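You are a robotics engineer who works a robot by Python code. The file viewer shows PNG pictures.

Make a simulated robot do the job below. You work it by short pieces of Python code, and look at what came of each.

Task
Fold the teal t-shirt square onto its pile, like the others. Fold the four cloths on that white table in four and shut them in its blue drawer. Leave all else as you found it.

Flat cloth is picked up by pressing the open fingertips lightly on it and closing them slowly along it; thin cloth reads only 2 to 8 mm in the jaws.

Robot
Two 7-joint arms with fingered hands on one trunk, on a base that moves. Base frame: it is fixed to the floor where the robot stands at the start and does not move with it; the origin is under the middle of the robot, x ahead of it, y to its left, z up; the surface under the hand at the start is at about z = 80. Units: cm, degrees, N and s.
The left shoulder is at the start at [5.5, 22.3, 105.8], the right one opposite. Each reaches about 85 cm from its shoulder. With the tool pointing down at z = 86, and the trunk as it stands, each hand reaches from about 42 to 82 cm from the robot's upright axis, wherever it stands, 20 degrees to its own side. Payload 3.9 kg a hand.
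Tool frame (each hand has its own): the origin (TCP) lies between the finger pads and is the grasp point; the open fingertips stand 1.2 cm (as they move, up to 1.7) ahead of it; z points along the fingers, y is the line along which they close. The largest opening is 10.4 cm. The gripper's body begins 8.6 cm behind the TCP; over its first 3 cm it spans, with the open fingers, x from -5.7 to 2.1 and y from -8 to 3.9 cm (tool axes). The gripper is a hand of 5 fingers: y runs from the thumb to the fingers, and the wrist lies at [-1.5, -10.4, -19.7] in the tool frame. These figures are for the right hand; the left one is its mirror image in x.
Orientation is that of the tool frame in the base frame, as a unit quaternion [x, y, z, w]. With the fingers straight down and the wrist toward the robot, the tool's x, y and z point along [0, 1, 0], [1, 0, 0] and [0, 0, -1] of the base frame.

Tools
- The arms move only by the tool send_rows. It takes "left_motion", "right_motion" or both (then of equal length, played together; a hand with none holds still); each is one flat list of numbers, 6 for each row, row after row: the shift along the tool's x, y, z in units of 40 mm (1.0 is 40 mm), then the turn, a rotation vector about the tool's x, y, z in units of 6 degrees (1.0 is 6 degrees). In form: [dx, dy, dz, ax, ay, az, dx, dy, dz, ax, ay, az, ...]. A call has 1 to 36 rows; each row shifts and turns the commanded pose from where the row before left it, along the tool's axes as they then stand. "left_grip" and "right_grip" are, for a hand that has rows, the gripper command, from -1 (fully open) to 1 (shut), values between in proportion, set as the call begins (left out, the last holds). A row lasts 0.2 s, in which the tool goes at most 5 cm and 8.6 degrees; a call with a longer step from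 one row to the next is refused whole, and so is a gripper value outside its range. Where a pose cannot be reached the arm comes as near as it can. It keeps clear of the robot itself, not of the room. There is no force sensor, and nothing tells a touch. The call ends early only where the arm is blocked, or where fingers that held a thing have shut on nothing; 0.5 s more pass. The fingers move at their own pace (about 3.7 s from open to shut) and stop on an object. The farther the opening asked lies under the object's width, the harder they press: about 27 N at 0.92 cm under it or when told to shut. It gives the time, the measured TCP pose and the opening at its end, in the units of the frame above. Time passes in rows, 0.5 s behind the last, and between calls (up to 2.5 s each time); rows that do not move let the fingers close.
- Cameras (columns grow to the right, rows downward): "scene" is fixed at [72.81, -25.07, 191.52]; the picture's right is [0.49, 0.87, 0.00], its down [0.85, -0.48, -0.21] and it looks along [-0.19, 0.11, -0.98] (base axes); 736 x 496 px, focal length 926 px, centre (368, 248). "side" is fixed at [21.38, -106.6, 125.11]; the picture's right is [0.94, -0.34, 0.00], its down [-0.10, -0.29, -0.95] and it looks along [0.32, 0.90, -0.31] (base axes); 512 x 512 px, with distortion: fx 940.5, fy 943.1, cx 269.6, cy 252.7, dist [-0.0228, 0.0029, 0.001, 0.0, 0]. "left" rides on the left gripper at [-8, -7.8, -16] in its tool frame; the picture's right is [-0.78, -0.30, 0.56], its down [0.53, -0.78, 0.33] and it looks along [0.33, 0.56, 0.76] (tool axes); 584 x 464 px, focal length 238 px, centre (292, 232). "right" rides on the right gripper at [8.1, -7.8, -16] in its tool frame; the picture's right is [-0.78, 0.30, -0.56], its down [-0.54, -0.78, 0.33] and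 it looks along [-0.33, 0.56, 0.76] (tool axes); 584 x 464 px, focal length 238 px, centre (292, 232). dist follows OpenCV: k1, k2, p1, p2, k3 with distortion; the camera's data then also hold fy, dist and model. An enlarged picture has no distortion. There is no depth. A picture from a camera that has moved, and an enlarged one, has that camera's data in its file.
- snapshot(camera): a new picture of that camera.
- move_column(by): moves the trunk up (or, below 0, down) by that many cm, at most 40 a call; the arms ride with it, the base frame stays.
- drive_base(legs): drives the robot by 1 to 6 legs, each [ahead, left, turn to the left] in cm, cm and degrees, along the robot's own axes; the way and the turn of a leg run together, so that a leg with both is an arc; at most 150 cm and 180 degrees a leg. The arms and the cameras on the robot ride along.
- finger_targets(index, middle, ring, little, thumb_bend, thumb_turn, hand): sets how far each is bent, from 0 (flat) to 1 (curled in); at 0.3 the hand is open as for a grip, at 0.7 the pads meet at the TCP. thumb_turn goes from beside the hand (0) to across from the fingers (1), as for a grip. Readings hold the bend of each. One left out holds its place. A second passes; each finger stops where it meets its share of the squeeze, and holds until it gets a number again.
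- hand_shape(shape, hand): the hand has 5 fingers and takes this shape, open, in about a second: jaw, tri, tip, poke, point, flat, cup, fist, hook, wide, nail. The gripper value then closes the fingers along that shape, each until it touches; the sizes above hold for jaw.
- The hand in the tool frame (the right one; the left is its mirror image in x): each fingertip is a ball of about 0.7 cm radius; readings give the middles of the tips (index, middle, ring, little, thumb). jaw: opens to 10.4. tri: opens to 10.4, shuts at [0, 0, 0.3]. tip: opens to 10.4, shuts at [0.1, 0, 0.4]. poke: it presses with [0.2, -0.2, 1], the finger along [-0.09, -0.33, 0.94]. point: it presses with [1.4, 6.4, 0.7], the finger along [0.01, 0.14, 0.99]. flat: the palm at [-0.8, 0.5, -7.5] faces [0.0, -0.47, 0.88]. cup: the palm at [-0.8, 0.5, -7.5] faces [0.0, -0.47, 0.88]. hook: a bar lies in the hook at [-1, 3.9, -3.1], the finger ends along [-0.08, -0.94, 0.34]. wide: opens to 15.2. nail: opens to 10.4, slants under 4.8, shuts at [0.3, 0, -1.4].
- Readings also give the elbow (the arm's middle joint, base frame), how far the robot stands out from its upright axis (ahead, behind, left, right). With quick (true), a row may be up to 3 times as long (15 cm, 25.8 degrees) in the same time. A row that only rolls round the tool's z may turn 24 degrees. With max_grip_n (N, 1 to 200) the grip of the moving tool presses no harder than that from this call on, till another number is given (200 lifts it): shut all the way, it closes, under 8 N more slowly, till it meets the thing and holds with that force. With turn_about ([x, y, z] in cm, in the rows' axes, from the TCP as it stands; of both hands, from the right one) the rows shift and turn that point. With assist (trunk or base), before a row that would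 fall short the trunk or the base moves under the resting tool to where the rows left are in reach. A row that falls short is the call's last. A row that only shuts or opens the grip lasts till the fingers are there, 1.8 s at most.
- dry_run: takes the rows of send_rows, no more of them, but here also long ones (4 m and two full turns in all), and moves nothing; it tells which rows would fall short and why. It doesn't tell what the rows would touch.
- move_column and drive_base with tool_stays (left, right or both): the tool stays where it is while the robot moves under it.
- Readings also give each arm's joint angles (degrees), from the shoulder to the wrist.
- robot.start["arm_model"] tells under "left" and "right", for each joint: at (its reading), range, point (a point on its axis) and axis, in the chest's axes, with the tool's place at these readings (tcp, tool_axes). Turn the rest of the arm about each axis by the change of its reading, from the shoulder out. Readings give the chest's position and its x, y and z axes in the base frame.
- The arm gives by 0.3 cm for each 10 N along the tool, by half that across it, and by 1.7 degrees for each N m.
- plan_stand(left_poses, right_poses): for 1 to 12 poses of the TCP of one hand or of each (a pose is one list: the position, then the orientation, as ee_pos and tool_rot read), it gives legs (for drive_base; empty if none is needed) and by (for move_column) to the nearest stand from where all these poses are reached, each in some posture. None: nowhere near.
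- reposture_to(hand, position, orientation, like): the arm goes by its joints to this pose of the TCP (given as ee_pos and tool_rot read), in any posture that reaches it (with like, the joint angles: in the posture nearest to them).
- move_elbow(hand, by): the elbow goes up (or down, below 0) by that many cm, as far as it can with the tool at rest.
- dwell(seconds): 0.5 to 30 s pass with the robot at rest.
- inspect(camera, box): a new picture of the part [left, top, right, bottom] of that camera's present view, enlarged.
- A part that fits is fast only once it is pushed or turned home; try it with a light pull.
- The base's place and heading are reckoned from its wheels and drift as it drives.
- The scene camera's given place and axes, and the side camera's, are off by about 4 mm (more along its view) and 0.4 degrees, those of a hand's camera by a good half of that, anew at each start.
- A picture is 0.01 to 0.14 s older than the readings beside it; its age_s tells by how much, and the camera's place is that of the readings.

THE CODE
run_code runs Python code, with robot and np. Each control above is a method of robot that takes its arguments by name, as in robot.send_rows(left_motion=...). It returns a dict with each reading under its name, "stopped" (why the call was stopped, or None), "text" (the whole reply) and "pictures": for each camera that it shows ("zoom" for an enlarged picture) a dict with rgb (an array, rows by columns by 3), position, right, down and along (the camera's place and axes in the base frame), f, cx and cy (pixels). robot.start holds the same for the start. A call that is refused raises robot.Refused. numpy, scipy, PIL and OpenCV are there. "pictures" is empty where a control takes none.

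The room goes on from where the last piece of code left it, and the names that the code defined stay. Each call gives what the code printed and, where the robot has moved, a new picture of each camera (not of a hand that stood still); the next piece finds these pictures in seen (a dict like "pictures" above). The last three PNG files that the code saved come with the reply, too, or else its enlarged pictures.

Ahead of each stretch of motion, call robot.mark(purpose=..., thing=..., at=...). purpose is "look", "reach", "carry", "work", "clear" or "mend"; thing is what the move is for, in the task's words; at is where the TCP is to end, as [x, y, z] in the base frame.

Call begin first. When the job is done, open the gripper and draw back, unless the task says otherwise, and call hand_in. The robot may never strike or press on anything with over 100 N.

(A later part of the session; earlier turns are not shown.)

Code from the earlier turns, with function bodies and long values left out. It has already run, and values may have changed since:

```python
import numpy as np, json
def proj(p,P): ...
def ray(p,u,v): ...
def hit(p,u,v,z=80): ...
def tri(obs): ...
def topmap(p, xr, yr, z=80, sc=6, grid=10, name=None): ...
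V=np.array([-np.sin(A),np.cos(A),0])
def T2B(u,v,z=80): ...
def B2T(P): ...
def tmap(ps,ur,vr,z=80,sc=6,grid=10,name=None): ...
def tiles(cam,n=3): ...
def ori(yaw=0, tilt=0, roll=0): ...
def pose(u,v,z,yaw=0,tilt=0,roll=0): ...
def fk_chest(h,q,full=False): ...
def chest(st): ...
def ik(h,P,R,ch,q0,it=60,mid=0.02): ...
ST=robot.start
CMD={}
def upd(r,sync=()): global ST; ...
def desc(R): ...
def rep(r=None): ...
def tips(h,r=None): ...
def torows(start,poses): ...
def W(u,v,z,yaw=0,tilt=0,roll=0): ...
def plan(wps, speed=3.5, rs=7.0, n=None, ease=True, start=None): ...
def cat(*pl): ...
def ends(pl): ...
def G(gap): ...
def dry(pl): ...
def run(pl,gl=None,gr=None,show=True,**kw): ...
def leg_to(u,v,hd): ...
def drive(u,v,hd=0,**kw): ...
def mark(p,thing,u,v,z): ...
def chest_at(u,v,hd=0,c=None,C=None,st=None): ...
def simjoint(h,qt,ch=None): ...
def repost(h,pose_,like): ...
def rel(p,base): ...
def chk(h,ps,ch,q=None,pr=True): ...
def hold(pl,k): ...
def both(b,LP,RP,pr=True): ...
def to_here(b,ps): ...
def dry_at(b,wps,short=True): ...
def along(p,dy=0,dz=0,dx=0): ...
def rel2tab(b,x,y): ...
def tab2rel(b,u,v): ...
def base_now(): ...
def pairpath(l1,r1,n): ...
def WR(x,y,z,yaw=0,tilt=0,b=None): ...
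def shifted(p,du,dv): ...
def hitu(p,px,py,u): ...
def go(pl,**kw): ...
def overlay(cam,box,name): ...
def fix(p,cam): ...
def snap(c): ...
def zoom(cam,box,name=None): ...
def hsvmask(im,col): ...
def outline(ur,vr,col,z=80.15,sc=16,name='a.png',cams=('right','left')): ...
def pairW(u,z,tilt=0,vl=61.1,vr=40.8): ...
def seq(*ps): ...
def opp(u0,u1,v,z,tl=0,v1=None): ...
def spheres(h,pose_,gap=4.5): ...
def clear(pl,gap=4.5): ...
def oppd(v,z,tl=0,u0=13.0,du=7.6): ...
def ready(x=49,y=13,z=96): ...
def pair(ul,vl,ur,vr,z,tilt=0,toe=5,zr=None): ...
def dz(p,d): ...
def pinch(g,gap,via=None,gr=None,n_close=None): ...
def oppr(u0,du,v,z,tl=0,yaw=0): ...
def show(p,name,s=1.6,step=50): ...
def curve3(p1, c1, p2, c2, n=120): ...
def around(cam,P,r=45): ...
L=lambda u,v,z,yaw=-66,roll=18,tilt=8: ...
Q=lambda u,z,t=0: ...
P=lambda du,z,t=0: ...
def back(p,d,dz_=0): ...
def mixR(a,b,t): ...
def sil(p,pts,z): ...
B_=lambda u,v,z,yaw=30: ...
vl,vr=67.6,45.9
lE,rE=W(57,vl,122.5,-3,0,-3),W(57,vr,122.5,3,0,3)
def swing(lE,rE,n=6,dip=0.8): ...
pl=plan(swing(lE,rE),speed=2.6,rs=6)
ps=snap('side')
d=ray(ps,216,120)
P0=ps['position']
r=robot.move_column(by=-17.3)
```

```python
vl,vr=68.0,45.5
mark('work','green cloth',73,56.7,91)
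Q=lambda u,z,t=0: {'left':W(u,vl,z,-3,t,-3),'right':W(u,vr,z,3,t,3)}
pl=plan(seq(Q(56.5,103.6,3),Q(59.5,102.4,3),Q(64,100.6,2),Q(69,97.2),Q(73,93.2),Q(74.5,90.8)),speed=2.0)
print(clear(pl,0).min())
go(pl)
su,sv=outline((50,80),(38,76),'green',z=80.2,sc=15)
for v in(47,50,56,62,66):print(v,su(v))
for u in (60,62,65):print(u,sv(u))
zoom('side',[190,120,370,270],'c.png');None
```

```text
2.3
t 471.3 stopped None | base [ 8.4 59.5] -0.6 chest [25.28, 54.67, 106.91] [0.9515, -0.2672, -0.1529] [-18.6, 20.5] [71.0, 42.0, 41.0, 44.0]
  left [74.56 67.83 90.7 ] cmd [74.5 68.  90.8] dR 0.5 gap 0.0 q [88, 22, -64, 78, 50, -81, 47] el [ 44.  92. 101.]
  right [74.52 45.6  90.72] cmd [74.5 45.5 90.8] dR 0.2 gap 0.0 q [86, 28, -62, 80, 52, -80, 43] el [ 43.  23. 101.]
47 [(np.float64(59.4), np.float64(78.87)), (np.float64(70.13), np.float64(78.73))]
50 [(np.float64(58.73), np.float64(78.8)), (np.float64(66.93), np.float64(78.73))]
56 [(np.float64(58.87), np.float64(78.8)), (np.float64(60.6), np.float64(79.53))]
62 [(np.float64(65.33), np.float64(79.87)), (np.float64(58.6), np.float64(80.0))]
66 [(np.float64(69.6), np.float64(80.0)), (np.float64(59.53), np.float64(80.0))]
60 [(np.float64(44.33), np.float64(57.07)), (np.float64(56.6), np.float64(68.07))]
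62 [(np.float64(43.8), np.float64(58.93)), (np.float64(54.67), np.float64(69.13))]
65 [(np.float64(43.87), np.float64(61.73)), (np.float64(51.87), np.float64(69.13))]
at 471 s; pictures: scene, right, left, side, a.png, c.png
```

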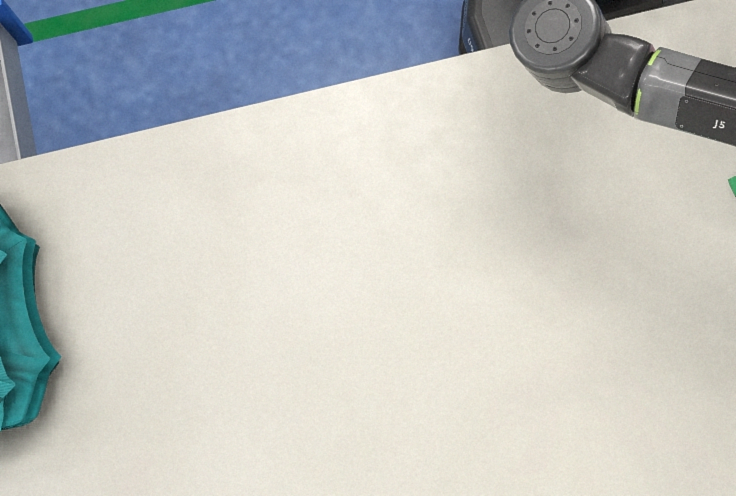

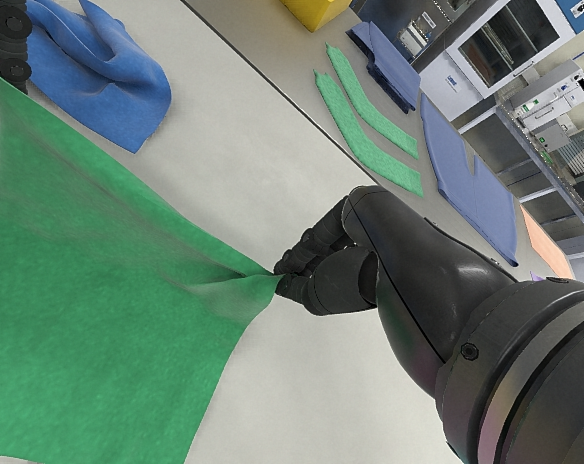

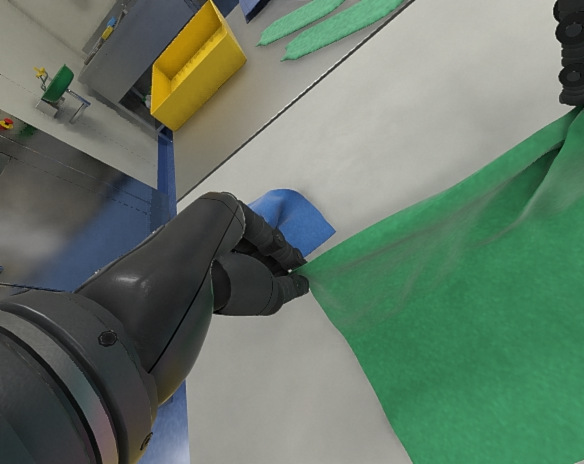

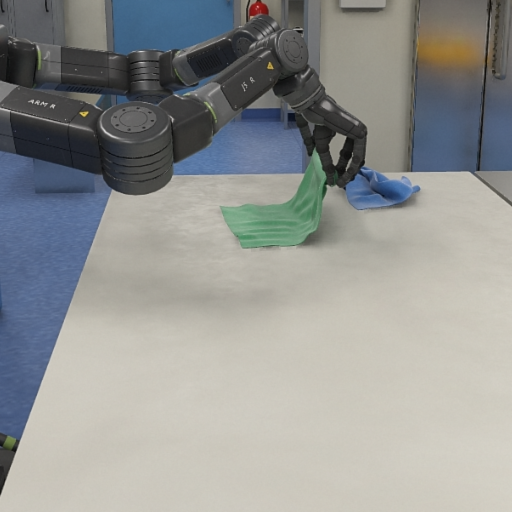

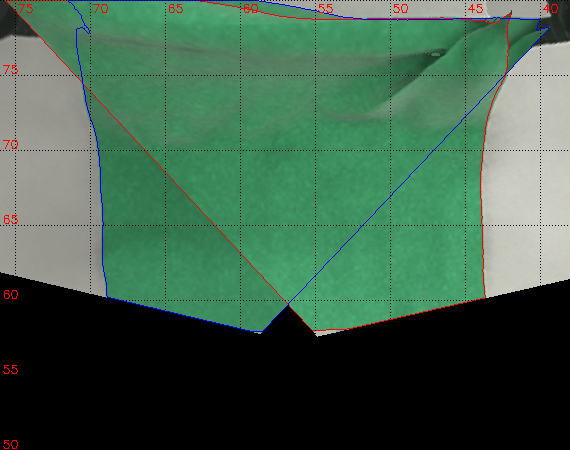

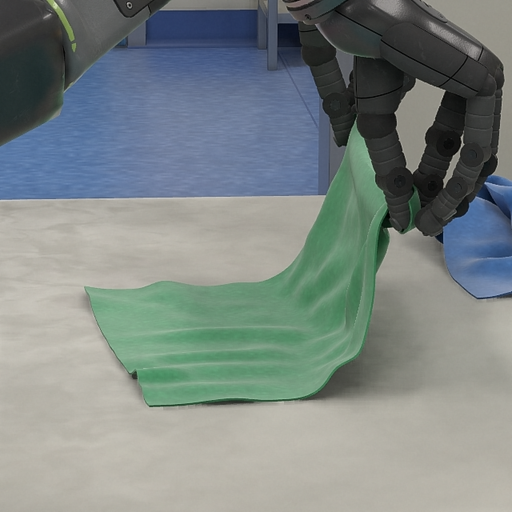

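```python
vl,vr=67.8,45.1
mark('work','green cloth',59.5,56.5,82.2)
pl=plan(seq(Q(70.5,90.6,6),Q(65.5,88.7,14),Q(62.3,86,22)),speed=2.0)
go(pl)
su,sv=outline((50,80),(38,76),'green',z=80.2,sc=15)
zoom('side',[190,140,350,270],'c.png');None
```

```text
t 473.4 stopped None | base [ 8.4 59.5] -0.6 chest [25.11, 54.72, 106.94] [0.9517, -0.2672, -0.151] [-18.6, 20.5] [57.0, 42.0, 48.0, 52.0]
  left [62.41 67.67 85.93] cmd [62.3 67.8 86. ] dR 0.2 gap 0.0 q [71, 38, -71, 123, 16, -83, 74] el [ 38. 100.  94.]
  right [62.3  45.24 85.84] cmd [62.3 45.1 86. ] dR 0.1 gap 0.0 q [66, 46, -64, 125, 19, -76, 69] el [34. 14. 94.]
at 473 s; pictures: scene, right, left, side, a.png, c.png
```

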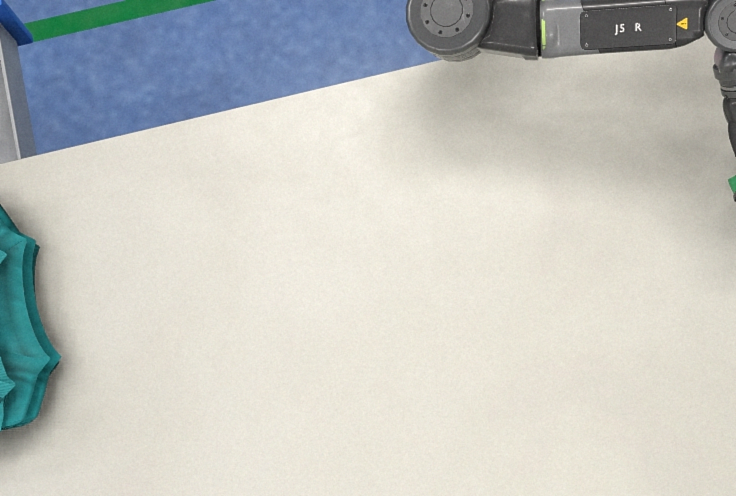

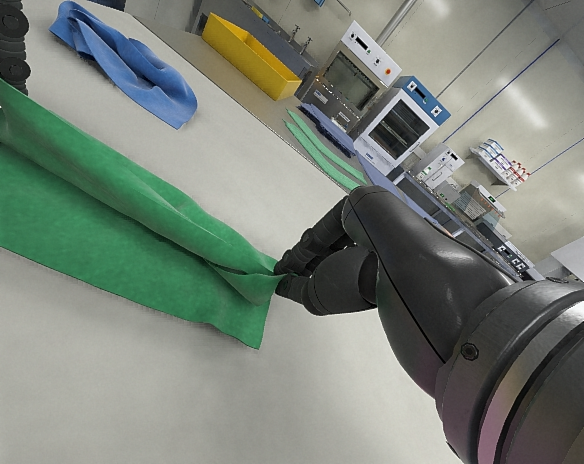

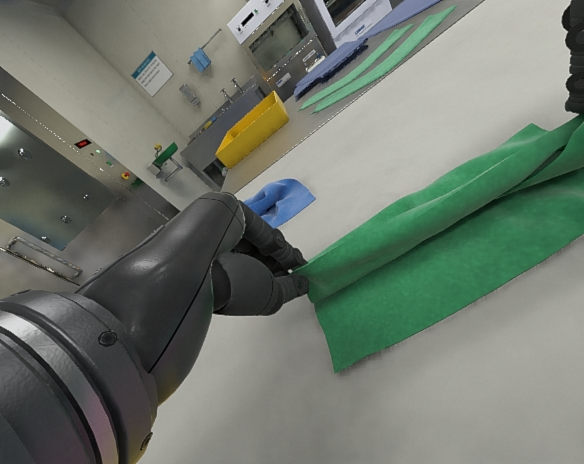

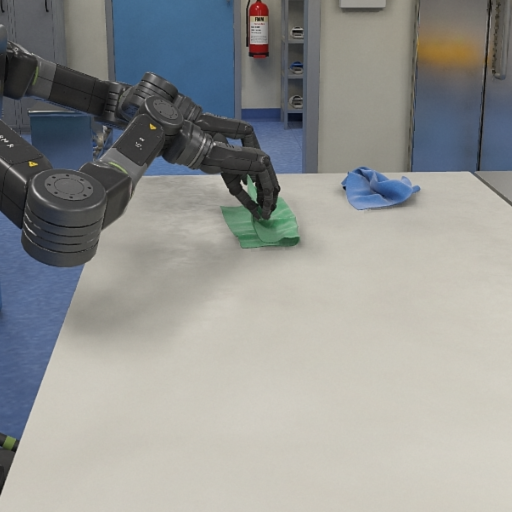

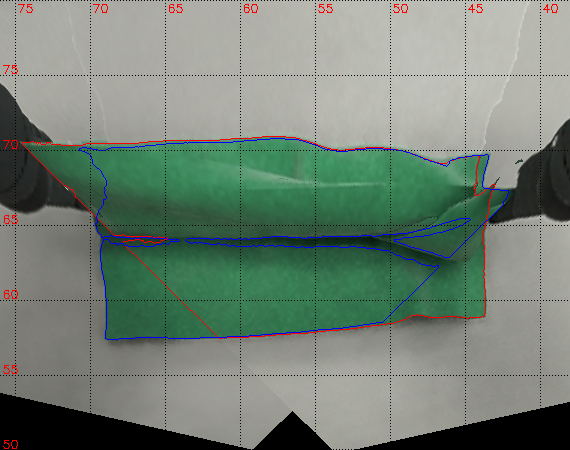

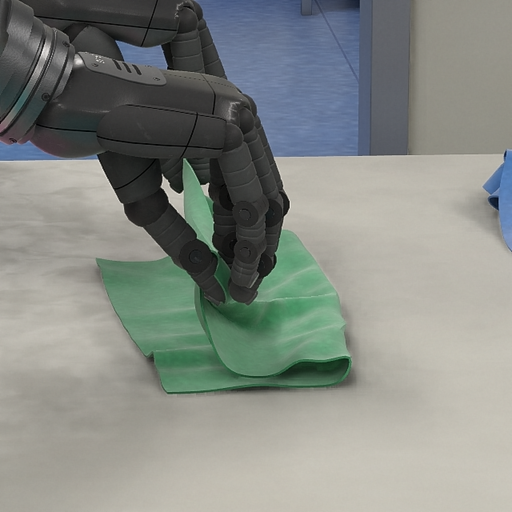

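```python
zS=zoom('side',[215,175,310,265]);show(zS,'c.png')
zR=zoom('right',[170,220,330,360]);show(zR,'a.png');zL=zoom('left',[270,230,430,385]);show(zL,'b.png')
```

```text
at 473 s; pictures: c.png, a.png, b.png
```

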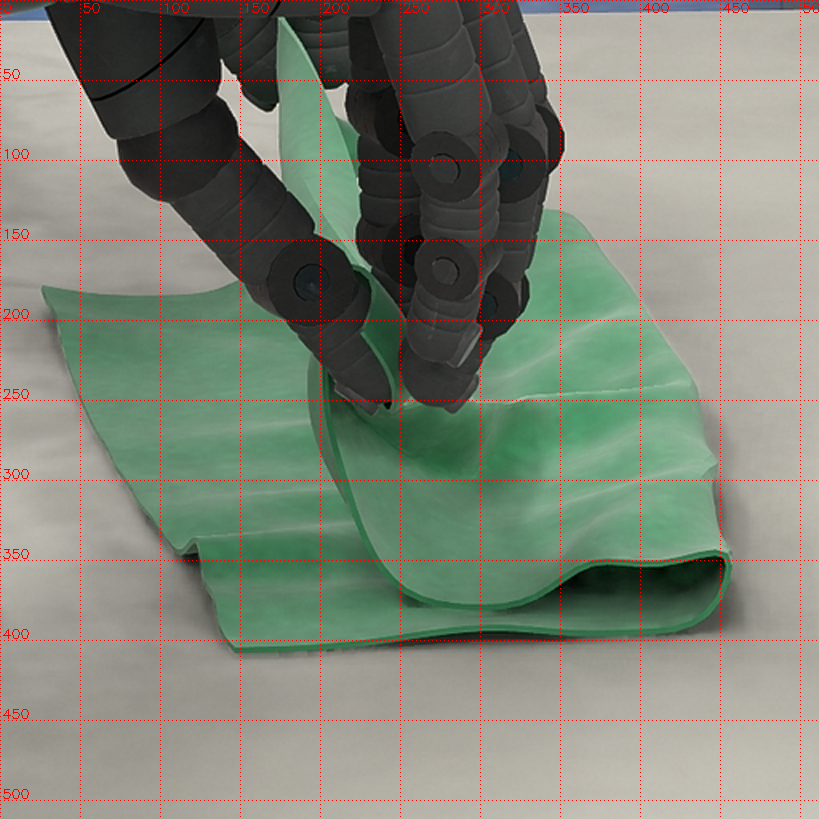

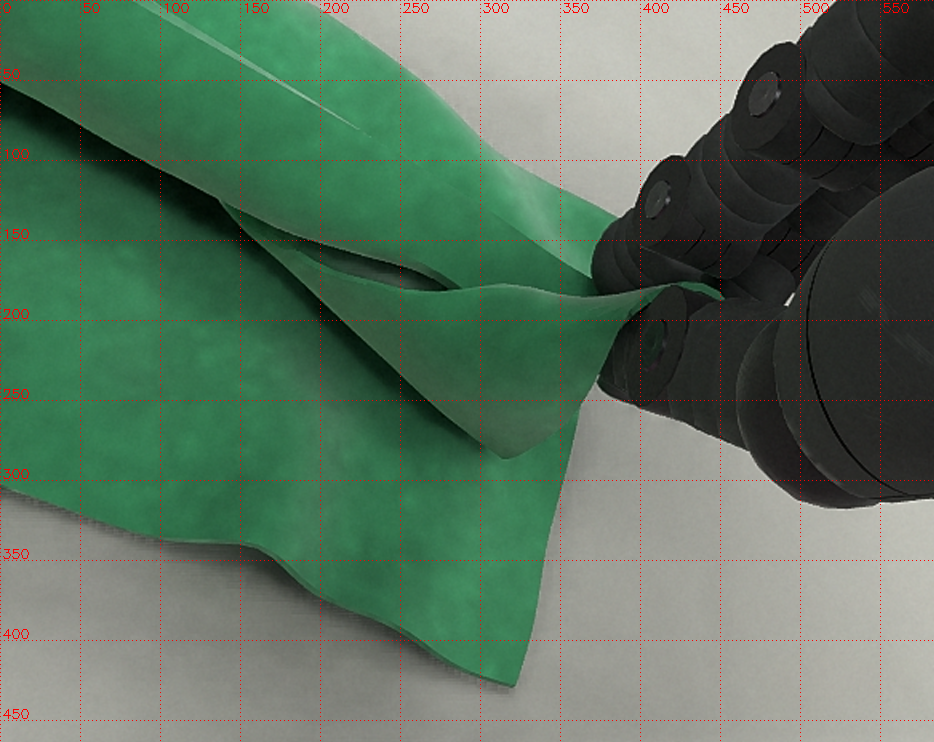

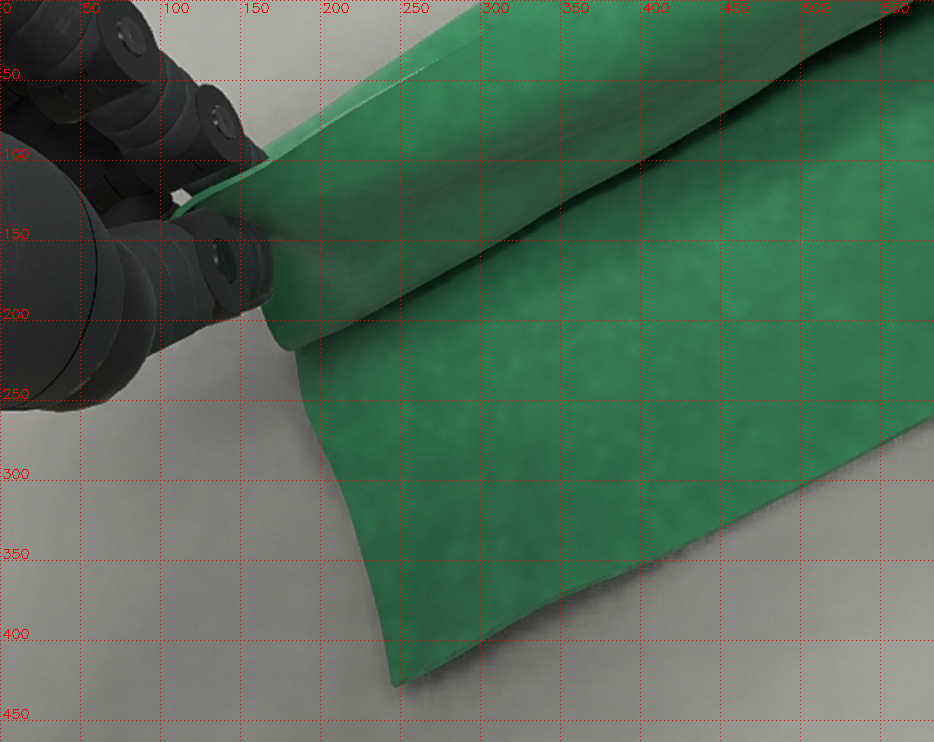

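```python
def hitv(p,x,y,v):
    d=ray(p,x,y);P0=p['position'];return B2T(P0+d*(v-P0@V)/(d@V))
print(zS['f'],B2T(hit(zS,147,406,80.1)).round(1),B2T(hit(zS,27,183,80.5)).round(1),B2T(hit(zS,420,395,80.1)).round(1))
v_=B2T(hit(zS,147,406,80.1))[1]
pts=[(147,406),(300,394),(420,395),(445,382),(456,355),(445,346),(370,352),(325,375),(280,379),(245,368),(220,320),(203,255),(207,210),(220,168)]
X=np.array([hitv(zS,x,y,v_) for x,y in pts]);s=np.r_[0,np.cumsum(np.linalg.norm(np.diff(X,axis=0),axis=1))]
print(np.c_[X[:,[0,2]],s].round(1))
print('left',hitv(zS,27,183,v_+25).round(1),hitv(zS,362,138,v_+25).round(1),hitv(zS,176,12,v_+25).round(1))
print('told corners',B2T(hit(zR,321,428,80.2)).round(1),B2T(hit(zL,247,428,80.4)).round(1))
```

```text
5068.6 [55.3 44.5 80.1] [52.5 68.5 80.5] [63.4 45.  80.1]
[[55.3 80.1  0. ]
 [59.8 80.4  4.5]
 [63.4 80.2  8.1]
 [64.1 80.6  8.9]
 [64.4 81.4  9.8]
 [64.1 81.7 10.2]
 [61.9 81.6 12.4]
 [60.6 80.9 13.9]
 [59.2 80.8 15.2]
 [58.2 81.2 16.3]
 [57.5 82.7 18. ]
 [57.  84.7 20. ]
 [57.1 86.  21.4]
 [57.5 87.3 22.7]]
left [52.5 69.5 80.2] [63.9 69.5 81.6] [57.6 69.5 86.1]
told corners [58.9 43.7 80.2] [57.3 68.9 80.4]
at 473 s; pictures: none, as the robot has not moved
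```

```python
mark('mend','green cloth',62,56.5,85)
def Q2(ul,zl,ur,zr,t=0,vl=67.8,vr=45.3):
    yaw=-np.degrees(np.arctan2(ul-ur,vl-vr));return {'left':W(ul,vl,zl,yaw-3,t,-3),'right':W(ur,vr,zr,yaw+3,t,3)}
pl=plan(seq(Q2(65.5,90,66,90.8,14),Q2(70.5,91.2,71.5,91.5,5),Q2(74.3,90.5,76.3,88.5,0,67.75,45.4),Q2(70.3,90.3,72.2,88.5,5,67.75,45.4),Q2(65.3,88.4,67.2,87.3,13),Q2(61.8,85.6,63.5,85.1,20)),speed=2.0)
print(clear(pl,0).min(),max(np.linalg.norm(a[0]-b[0]) for a,b in zip(pl['left'],pl['right'])))
go(pl)
zS=zoom('side',[215,175,310,270]);show(zS,'c.png')
su,sv=outline((50,80),(38,76),'green',z=80.2,sc=15)
```

```text
2.7 22.652216542742924
t 477.3 stopped None | base [ 8.4 59.5] -0.6 chest [25.12, 54.71, 106.93] [0.9517, -0.2672, -0.1512] [-18.6, 20.5] [58.0, 42.0, 47.0, 52.0]
  left [61.92 67.64 85.55] cmd [61.8 67.8 85.6] dR 0.4 gap 0.0 q [72, 36, -72, 122, 16, -88, 78] el [39. 99. 94.]
  right [63.51 45.4  84.99] cmd [63.5 45.3 85.1] dR 0.4 gap 0.0 q [65, 46, -63, 121, 24, -70, 63] el [34. 14. 94.]
at 477 s; pictures: scene, right, left, side, c.png, a.png
```

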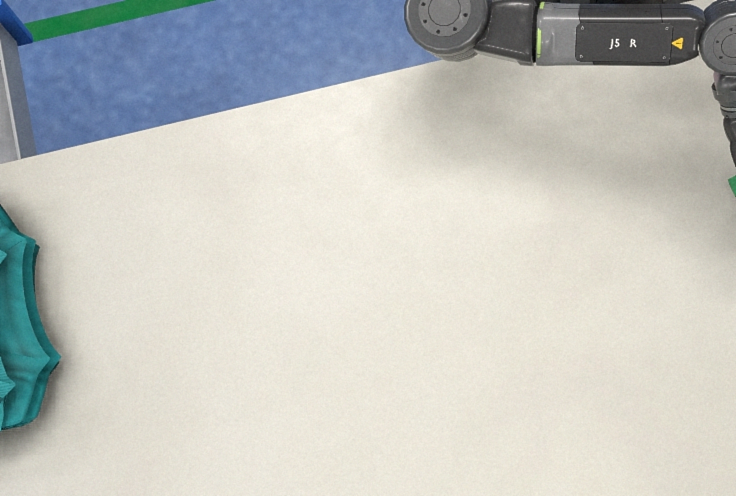

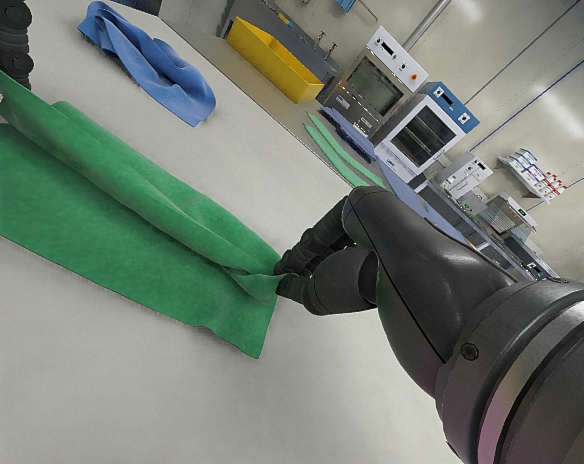

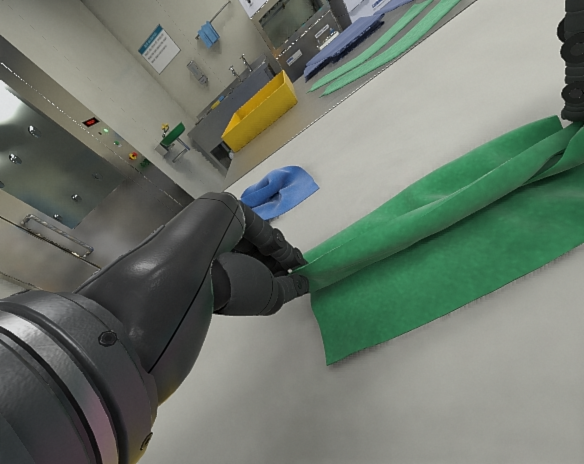

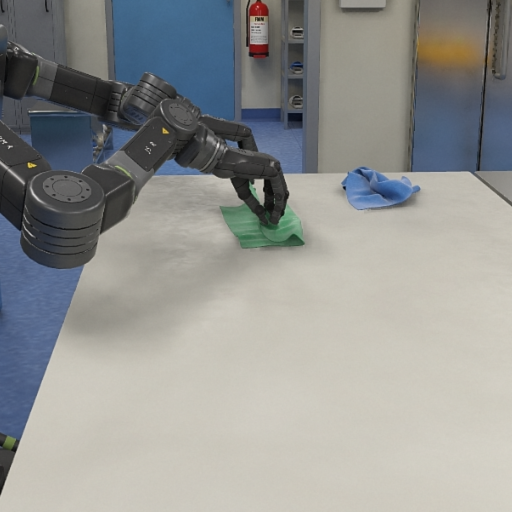

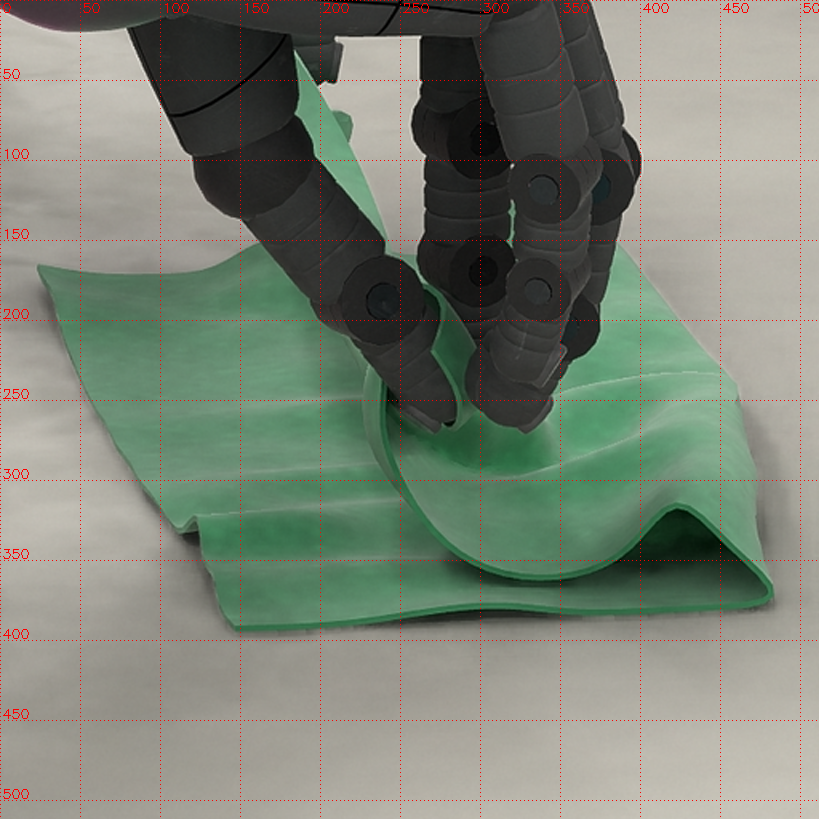

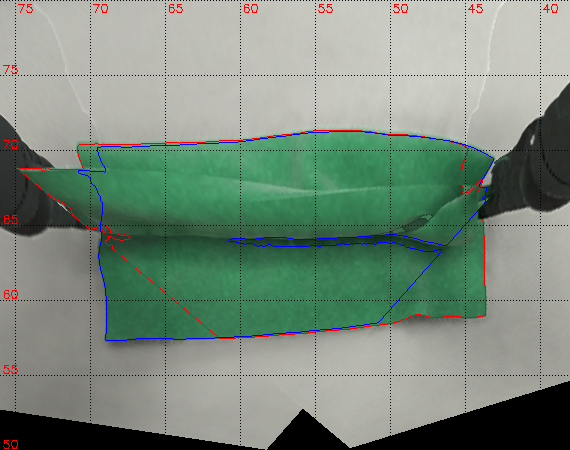

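```python
mark('work','green cloth',59.3,56.5,82)
pl=plan(seq(Q2(59.6,83.6,61.1,83.5,22,67.8,45.15),Q2(58.4,82.0,59.8,82.0,22,67.8,45.1)),speed=1.6)
go(pl)
zS=zoom('side',[205,175,310,270]);show(zS,'c.png')
su,sv=outline((50,80),(38,76),'green',z=80.6,sc=15)
```

```text
t 478.8 stopped None | base [ 8.4 59.5] -0.6 chest [25.11, 54.71, 106.86] [0.9516, -0.2672, -0.1519] [-18.6, 20.5] [55.0, 42.0, 48.0, 54.0]
  left [58.51 67.66 81.91] cmd [58.4 67.8 82. ] dR 0.3 gap 0.0 q [67, 38, -77, 128, 7, -89, 82] el [ 37. 100.  92.]
  right [59.76 45.21 81.9 ] cmd [59.8 45.1 82. ] dR 0.5 gap 0.0 q [59, 50, -65, 128, 13, -70, 69] el [31. 13. 92.]
at 479 s; pictures: scene, right, left, side, c.png, a.png
```

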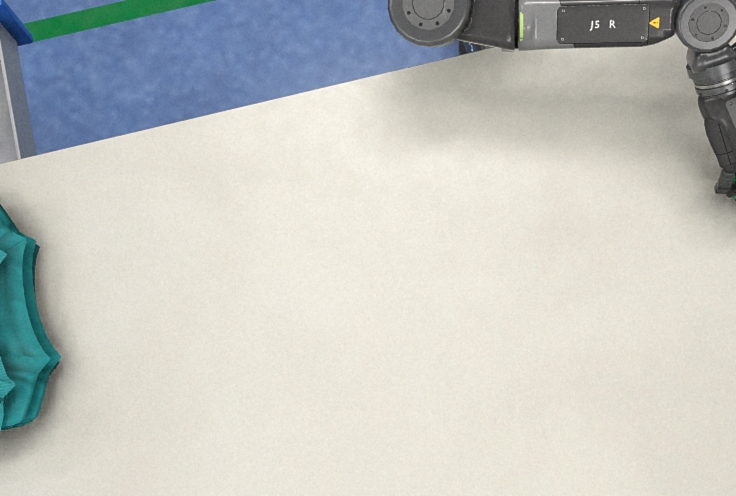

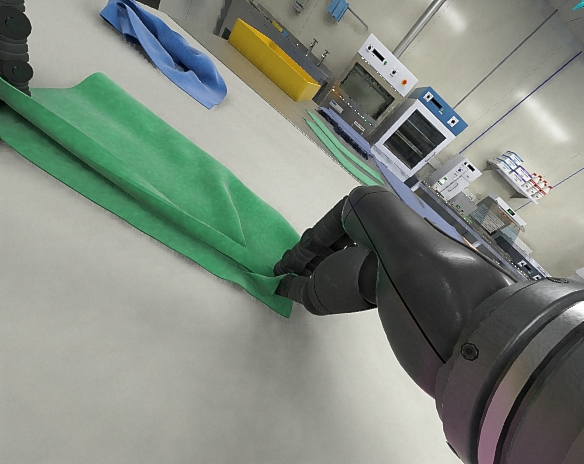

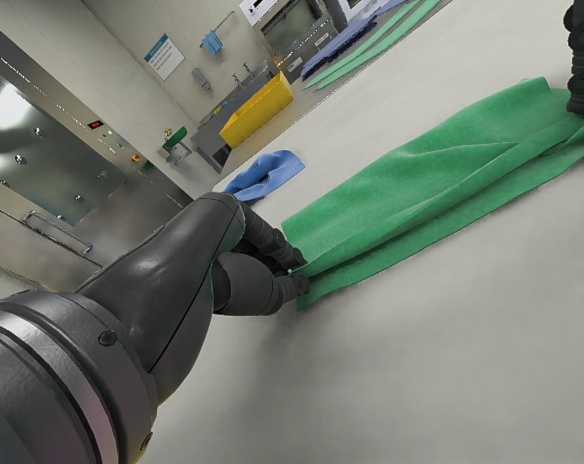

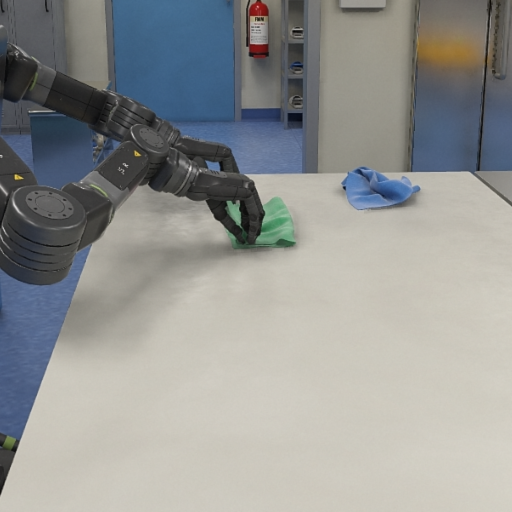

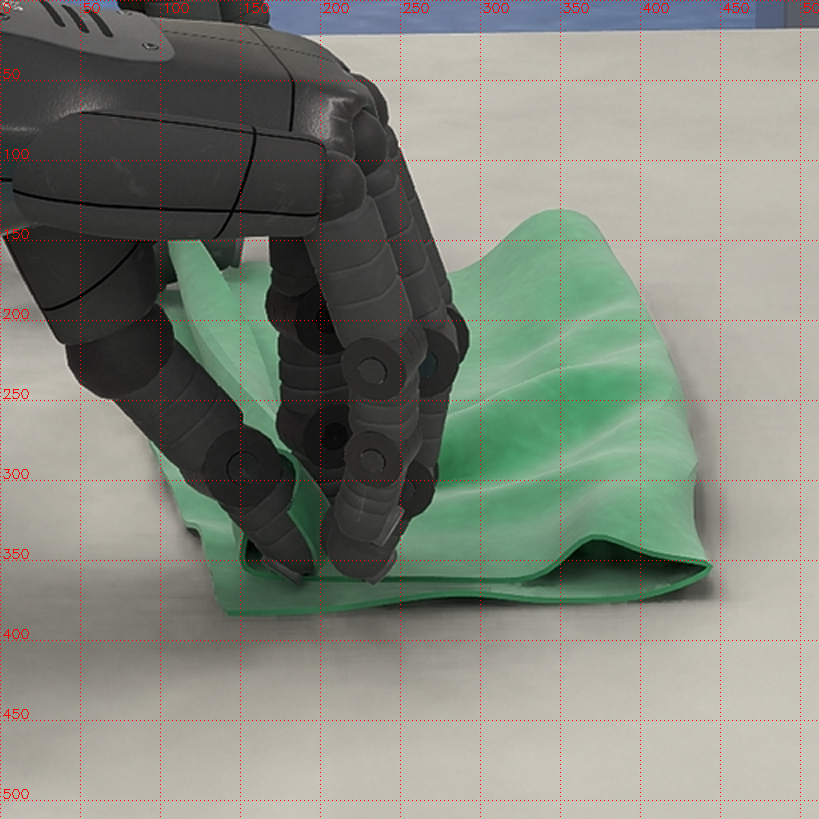

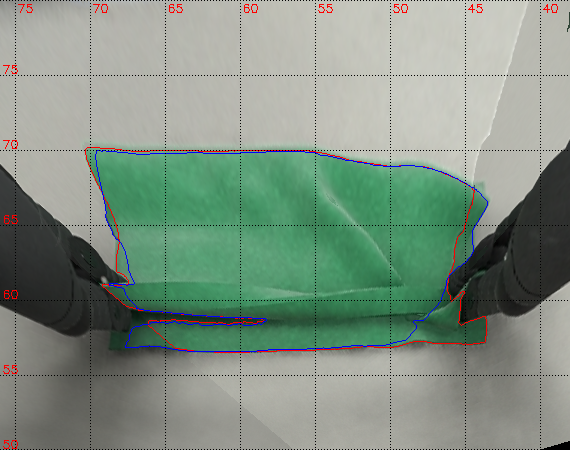

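```python
mark('mend','green cloth',61,56.5,82)
pl=plan(seq(Q2(61.5,87.5,62.5,88,16),Q2(67.5,91.3,68.3,92,7),Q2(73.5,89,74.5,88.6,0),Q2(76,86.5,77.3,85.8,0),Q2(71.5,87.6,73,87.2,4),Q2(66,87.3,67.5,86.9,11),Q2(62.7,84.5,64.5,84.4,17),Q2(60.2,82.1,62.0,82.1,22,67.8,45.25)),speed=2.2)
print(clear(pl,0).min(),max(np.linalg.norm(a[0]-b[0]) for a,b in zip(pl['left'],pl['right'])))
go(pl)
zS=zoom('side',[205,175,315,275]);show(zS,'c.png')
su,sv=outline((50,80),(38,76),'green',z=80.6,sc=15)
```

```text
2.6 22.69052973934142
t 483.5 stopped None | base [ 8.4 59.5] -0.6 chest [25.16, 54.7, 106.79] [0.9514, -0.2671, -0.153] [-18.6, 20.5] [57.0, 42.0, 47.0, 53.0]
  left [60.26 67.71 82.01] cmd [60.2 67.8 82.1] dR 0.3 gap 0.0 q [67, 37, -76, 125, 8, -88, 82] el [38. 99. 92.]
  right [61.93 45.35 82.07] cmd [62.   45.25 82.1 ] dR 0.2 gap 0.0 q [60, 48, -64, 124, 16, -68, 66] el [32. 14. 92.]
at 484 s; pictures: scene, right, left, side, c.png, a.png
```

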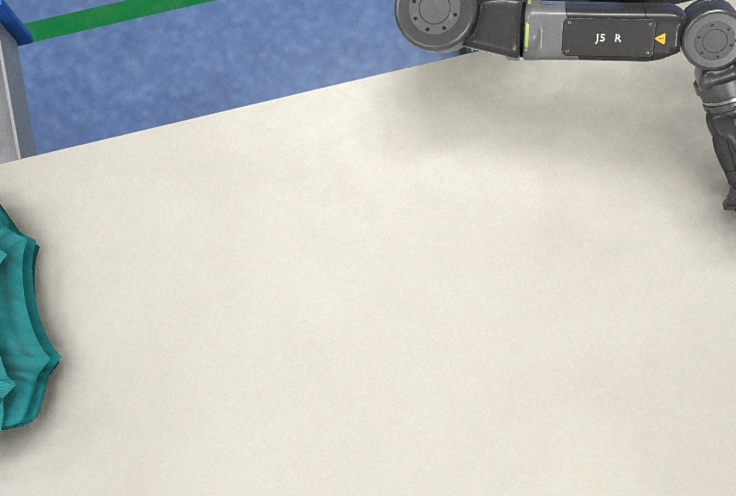

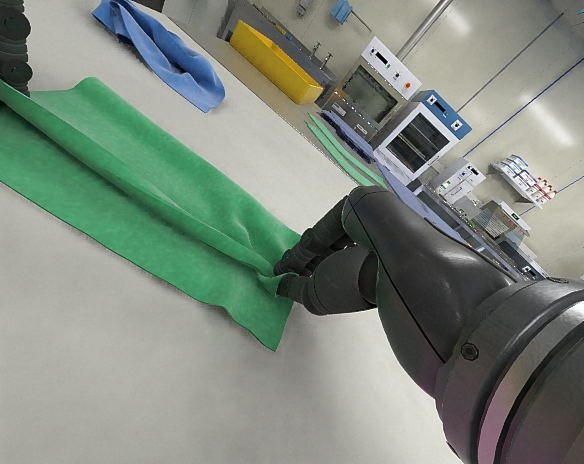

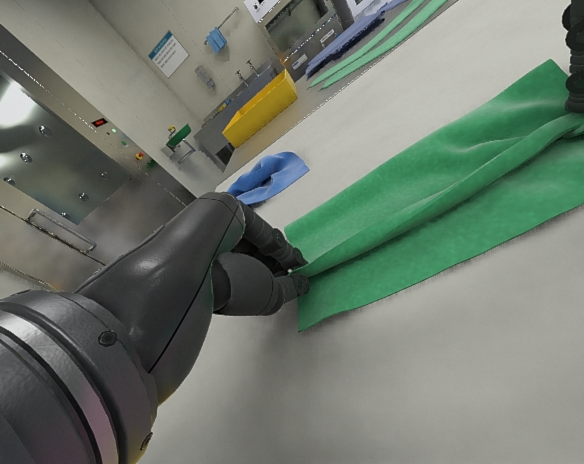

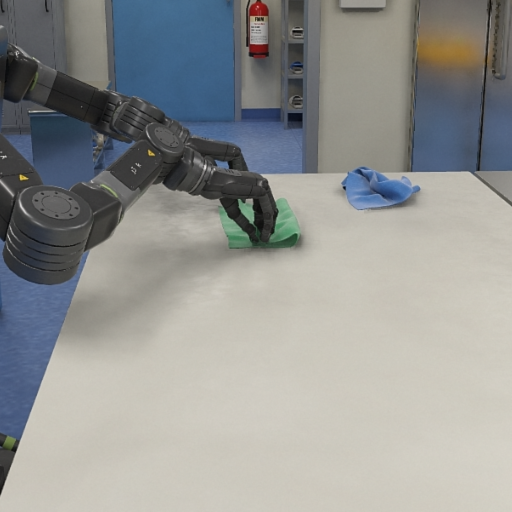

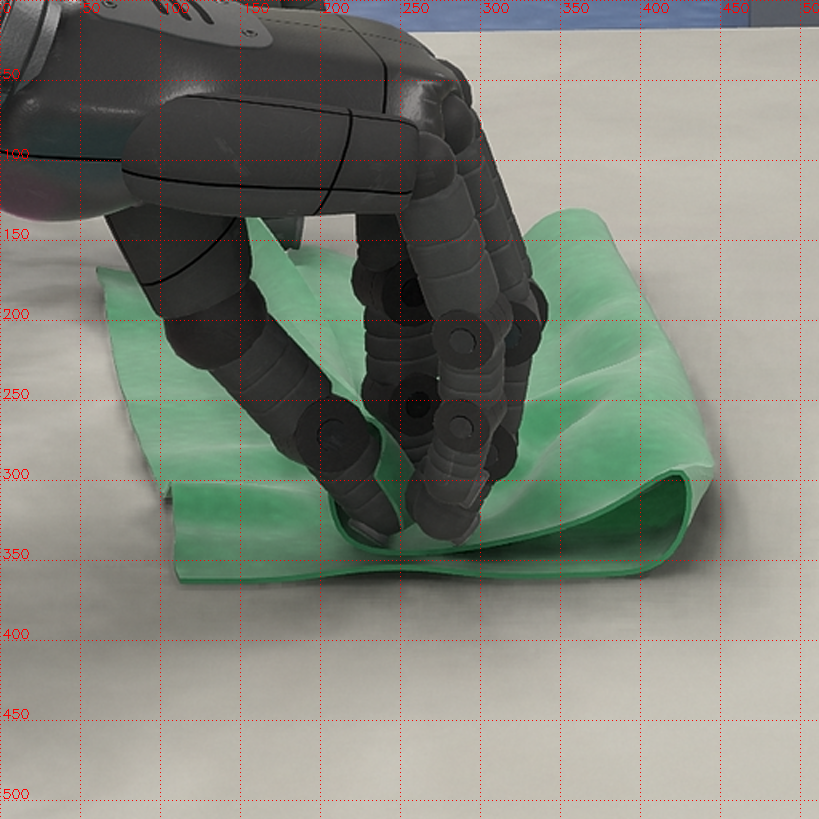

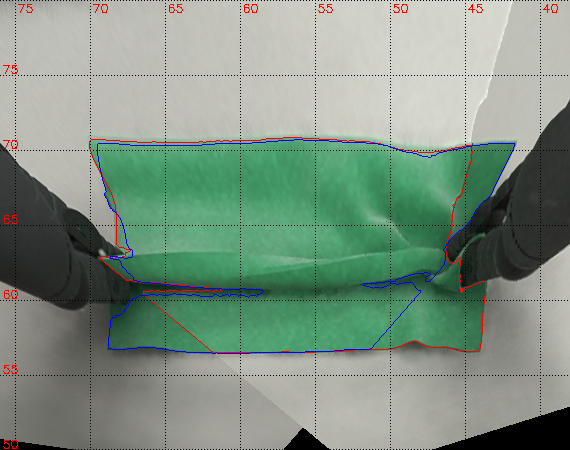

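```python
mark('clear','green cloth',57,56.5,91)
run(plan(seq(Q2(58.2,82.3,60.0,82.3,12,67.7,45.4)),n=6,ease=False),gl=3,gr=3,show=False)
nxt={'left':W(57.5,68,91.5,-22,0,0),'right':W(62,45,91.5,22,0,3)}
pl=plan(seq(Q2(55.2,82.1,55.7,82.1,2,67.4,45.7)),speed=1.5,ease=False)
pl=cat(pl,plan(seq(Q2(54.8,85,55.5,85,0,67.5,45.6),nxt),speed=3.2,start=ends(pl)))
print(clear(pl,3).min())
go(pl)
su,sv=outline((50,76),(38,74),'green',z=80.4)
for v in(46,50,56,62,66):print(v,su(v))
for u in (58,60,62,65,67):print(u,sv(u))
zS=zoom('side',[205,175,315,275]);show(zS,'c.png')
```

```text
1.8
t 488.3 stopped None | base [ 8.4 59.5] -0.6 chest [25.17, 54.7, 106.88] [0.9515, -0.2672, -0.1522] [-18.6, 20.5] [60.0, 42.0, 48.0, 51.0]
  left [57.59 68.05 91.48] cmd [57.5 68.  91.5] dR 0.1 gap 2.8 q [82, 38, -61, 119, 58, -90, 49] el [ 40. 100. 100.]
  right [62.11 44.97 91.41] cmd [62.  45.  91.5] dR 0.1 gap 3.0 q [79, 43, -55, 109, 63, -83, 35] el [37. 16. 99.]
46 [(np.float64(56.06), np.float64(68.69)), (np.float64(56.19), np.float64(68.81))]
50 [(np.float64(56.31), np.float64(68.88)), (np.float64(56.44), np.float64(68.88))]
56 [(np.float64(56.44), np.float64(69.56)), (np.float64(56.5), np.float64(69.69))]
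62 [(np.float64(56.62), np.float64(69.69)), (np.float64(56.62), np.float64(69.75))]
66 [(np.float64(56.88), np.float64(69.81)), (np.float64(56.88), np.float64(69.88))]
58 [(np.float64(43.81), np.float64(68.69)), (np.float64(44.31), np.float64(68.88))]
60 [(np.float64(43.62), np.float64(68.62)), (np.float64(44.0), np.float64(68.88))]
62 [(np.float64(43.44), np.float64(68.88)), (np.float64(43.88), np.float64(68.88))]
65 [(np.float64(43.19), np.float64(68.5)), (np.float64(43.62), np.float64(68.75))]
67 [(np.float64(43.0), np.float64(68.56)), (np.float64(43.0), np.float64(67.75))]
at 488 s; pictures: scene, right, left, side, a.png, c.png
```

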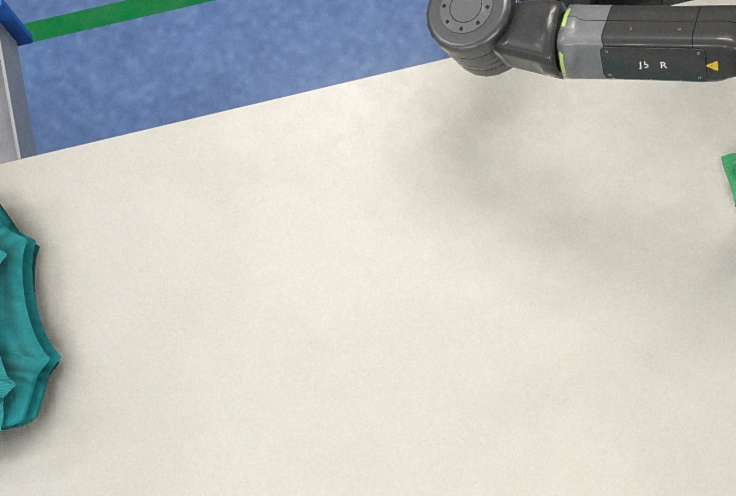

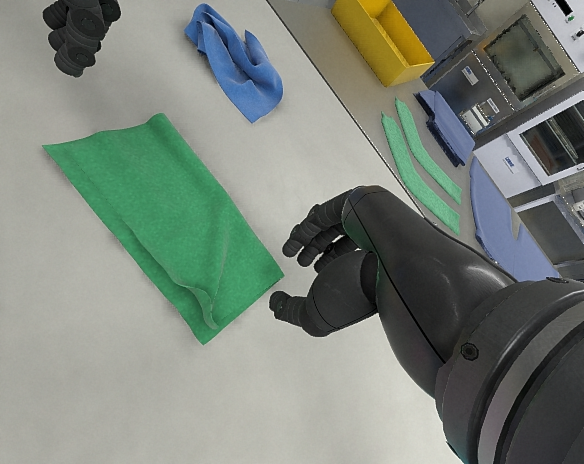

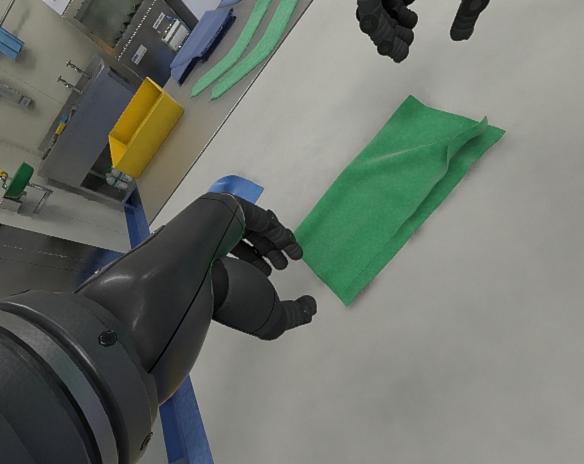

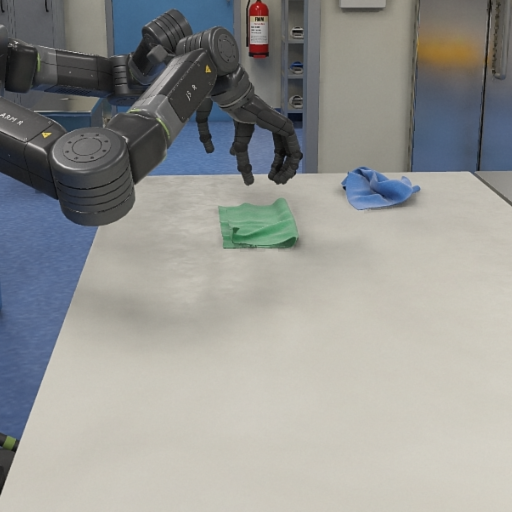

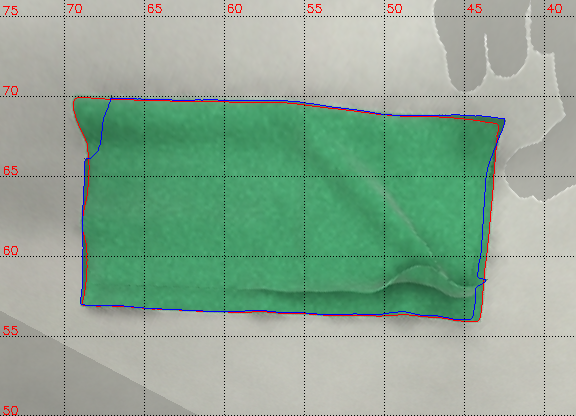

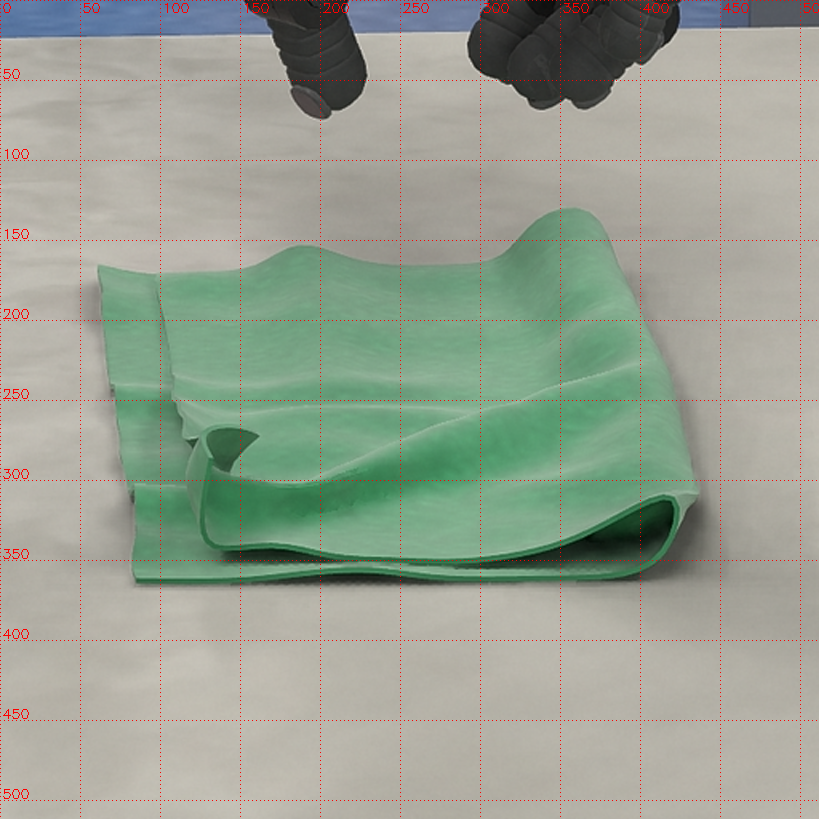

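```python
un,uf,vm=59.7,67.6,56.5
mid={'left':W(un-1.5,vm+6,91.5,-58,0,2),'right':W(uf,vm-6,91.5,58,0,4)}
g=oppr(un,uf-un,vm,81.0,0,-3)
pl=plan(seq(mid,oppr(un-0.8,8.9,vm,89,0,-3),dz(g,3.5)),speed=3.5,rs=7.5)
pl=cat(pl,plan(seq(g),n=3,ease=False,start=ends(pl)))
print(clear(pl,4.5),dry(pl)[:30])
def elbows(pl):
    for h in pl:
        q=np.array(ST[h+'_joint angles']);els=[]
        for P_,R_ in pl[h]:
            q,e,a,el=ik(h,P_,R_,chest(ST),q);els.append(B2T(el))
        els=np.array(els);print(h,'lowest elbow',els[els[:,2].argmin()].round(),q.round())
elbows(pl)
```

```text
[10.5 11.8 11.4  9.7  7.3  4.7  3.   2.2  1.8  2.1  1.5  1.1  1.1  1.1
  1.1] every row is in reach
left fin
left lowest elbow [43. 92. 96.] [ 78.  22. -70.  86.  87. -67. -37.]
right lowest elbow [44. 30. 98.] [ 81.  15. -64.  56.  96. -78. -52.]
at 488 s; pictures: scene, side
```

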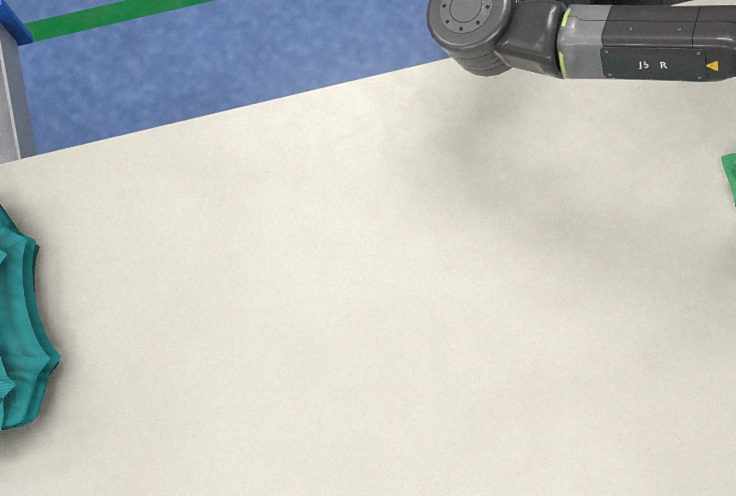

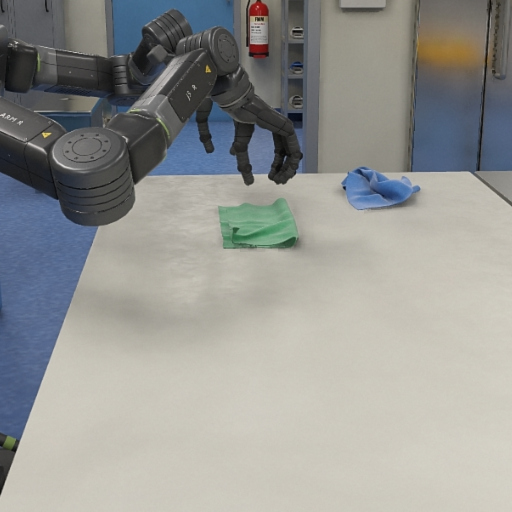

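```python
mark('reach','green cloth',un,vm,81)
go(pl,gl=4.5,gr=4.5,show=False)
run(hold(seq(dz(g,0.05)),9),gl=0,gr=0,max_grip_n=8)
print([np.array(ST[h+'_fingertips'])[[0,1,4],1] for h in g])
z1=zoom('left',[230,170,400,340],'a.png')
mark('work','green cloth',59.0,56.3,96)
go(plan(seq(oppr(un,7.85,vm,85,0,-3),oppr(59.0,7.85,56.3,96,0,-1)),speed=2.3))
zoom('side',[180,100,330,250],'c.png');zoom('left',[230,220,430,380],'b.png');None
```

```text
t 496.0 stopped None | base [ 8.4 59.5] -0.6 chest [25.12, 54.75, 106.83] [0.9516, -0.2672, -0.1521] [-18.6, 20.5] [67.0, 42.0, 40.0, 36.0]
  left [59.81 56.5  81.32] cmd [59.7  56.5  81.05] dR 0.4 gap 0.0 q [75, 20, -65, 87, 83, -71, -37] el [43. 91. 95.]
  right [67.74 56.15 81.35] cmd [67.59 56.09 81.05] dR 0.3 gap 0.0 q [79, 14, -57, 56, 90, -81, -52] el [44. 31. 96.]
[array([ 0.73,  0.2 , -1.27]), array([ 0.25,  0.2 , -1.21])]
t 498.1 stopped None | base [ 8.4 59.5] -0.6 chest [25.28, 54.7, 106.87] [0.9514, -0.2672, -0.1532] [-18.6, 20.5] [67.0, 42.0, 39.0, 36.0]
  left [59.08 56.33 95.92] cmd [59.  56.3 96. ] dR 0.3 gap 0.0 q [89, 19, -59, 88, 91, -82, -26] el [ 45.  90. 102.]
  right [67.01 56.2  95.91] cmd [66.85 56.16 96.  ] dR 0.4 gap 0.0 q [92, 12, -54, 56, 95, -93, -44] el [ 46.  31. 104.]
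at 499 s; pictures: scene, right, left, side, a.png, c.png, b.png
```

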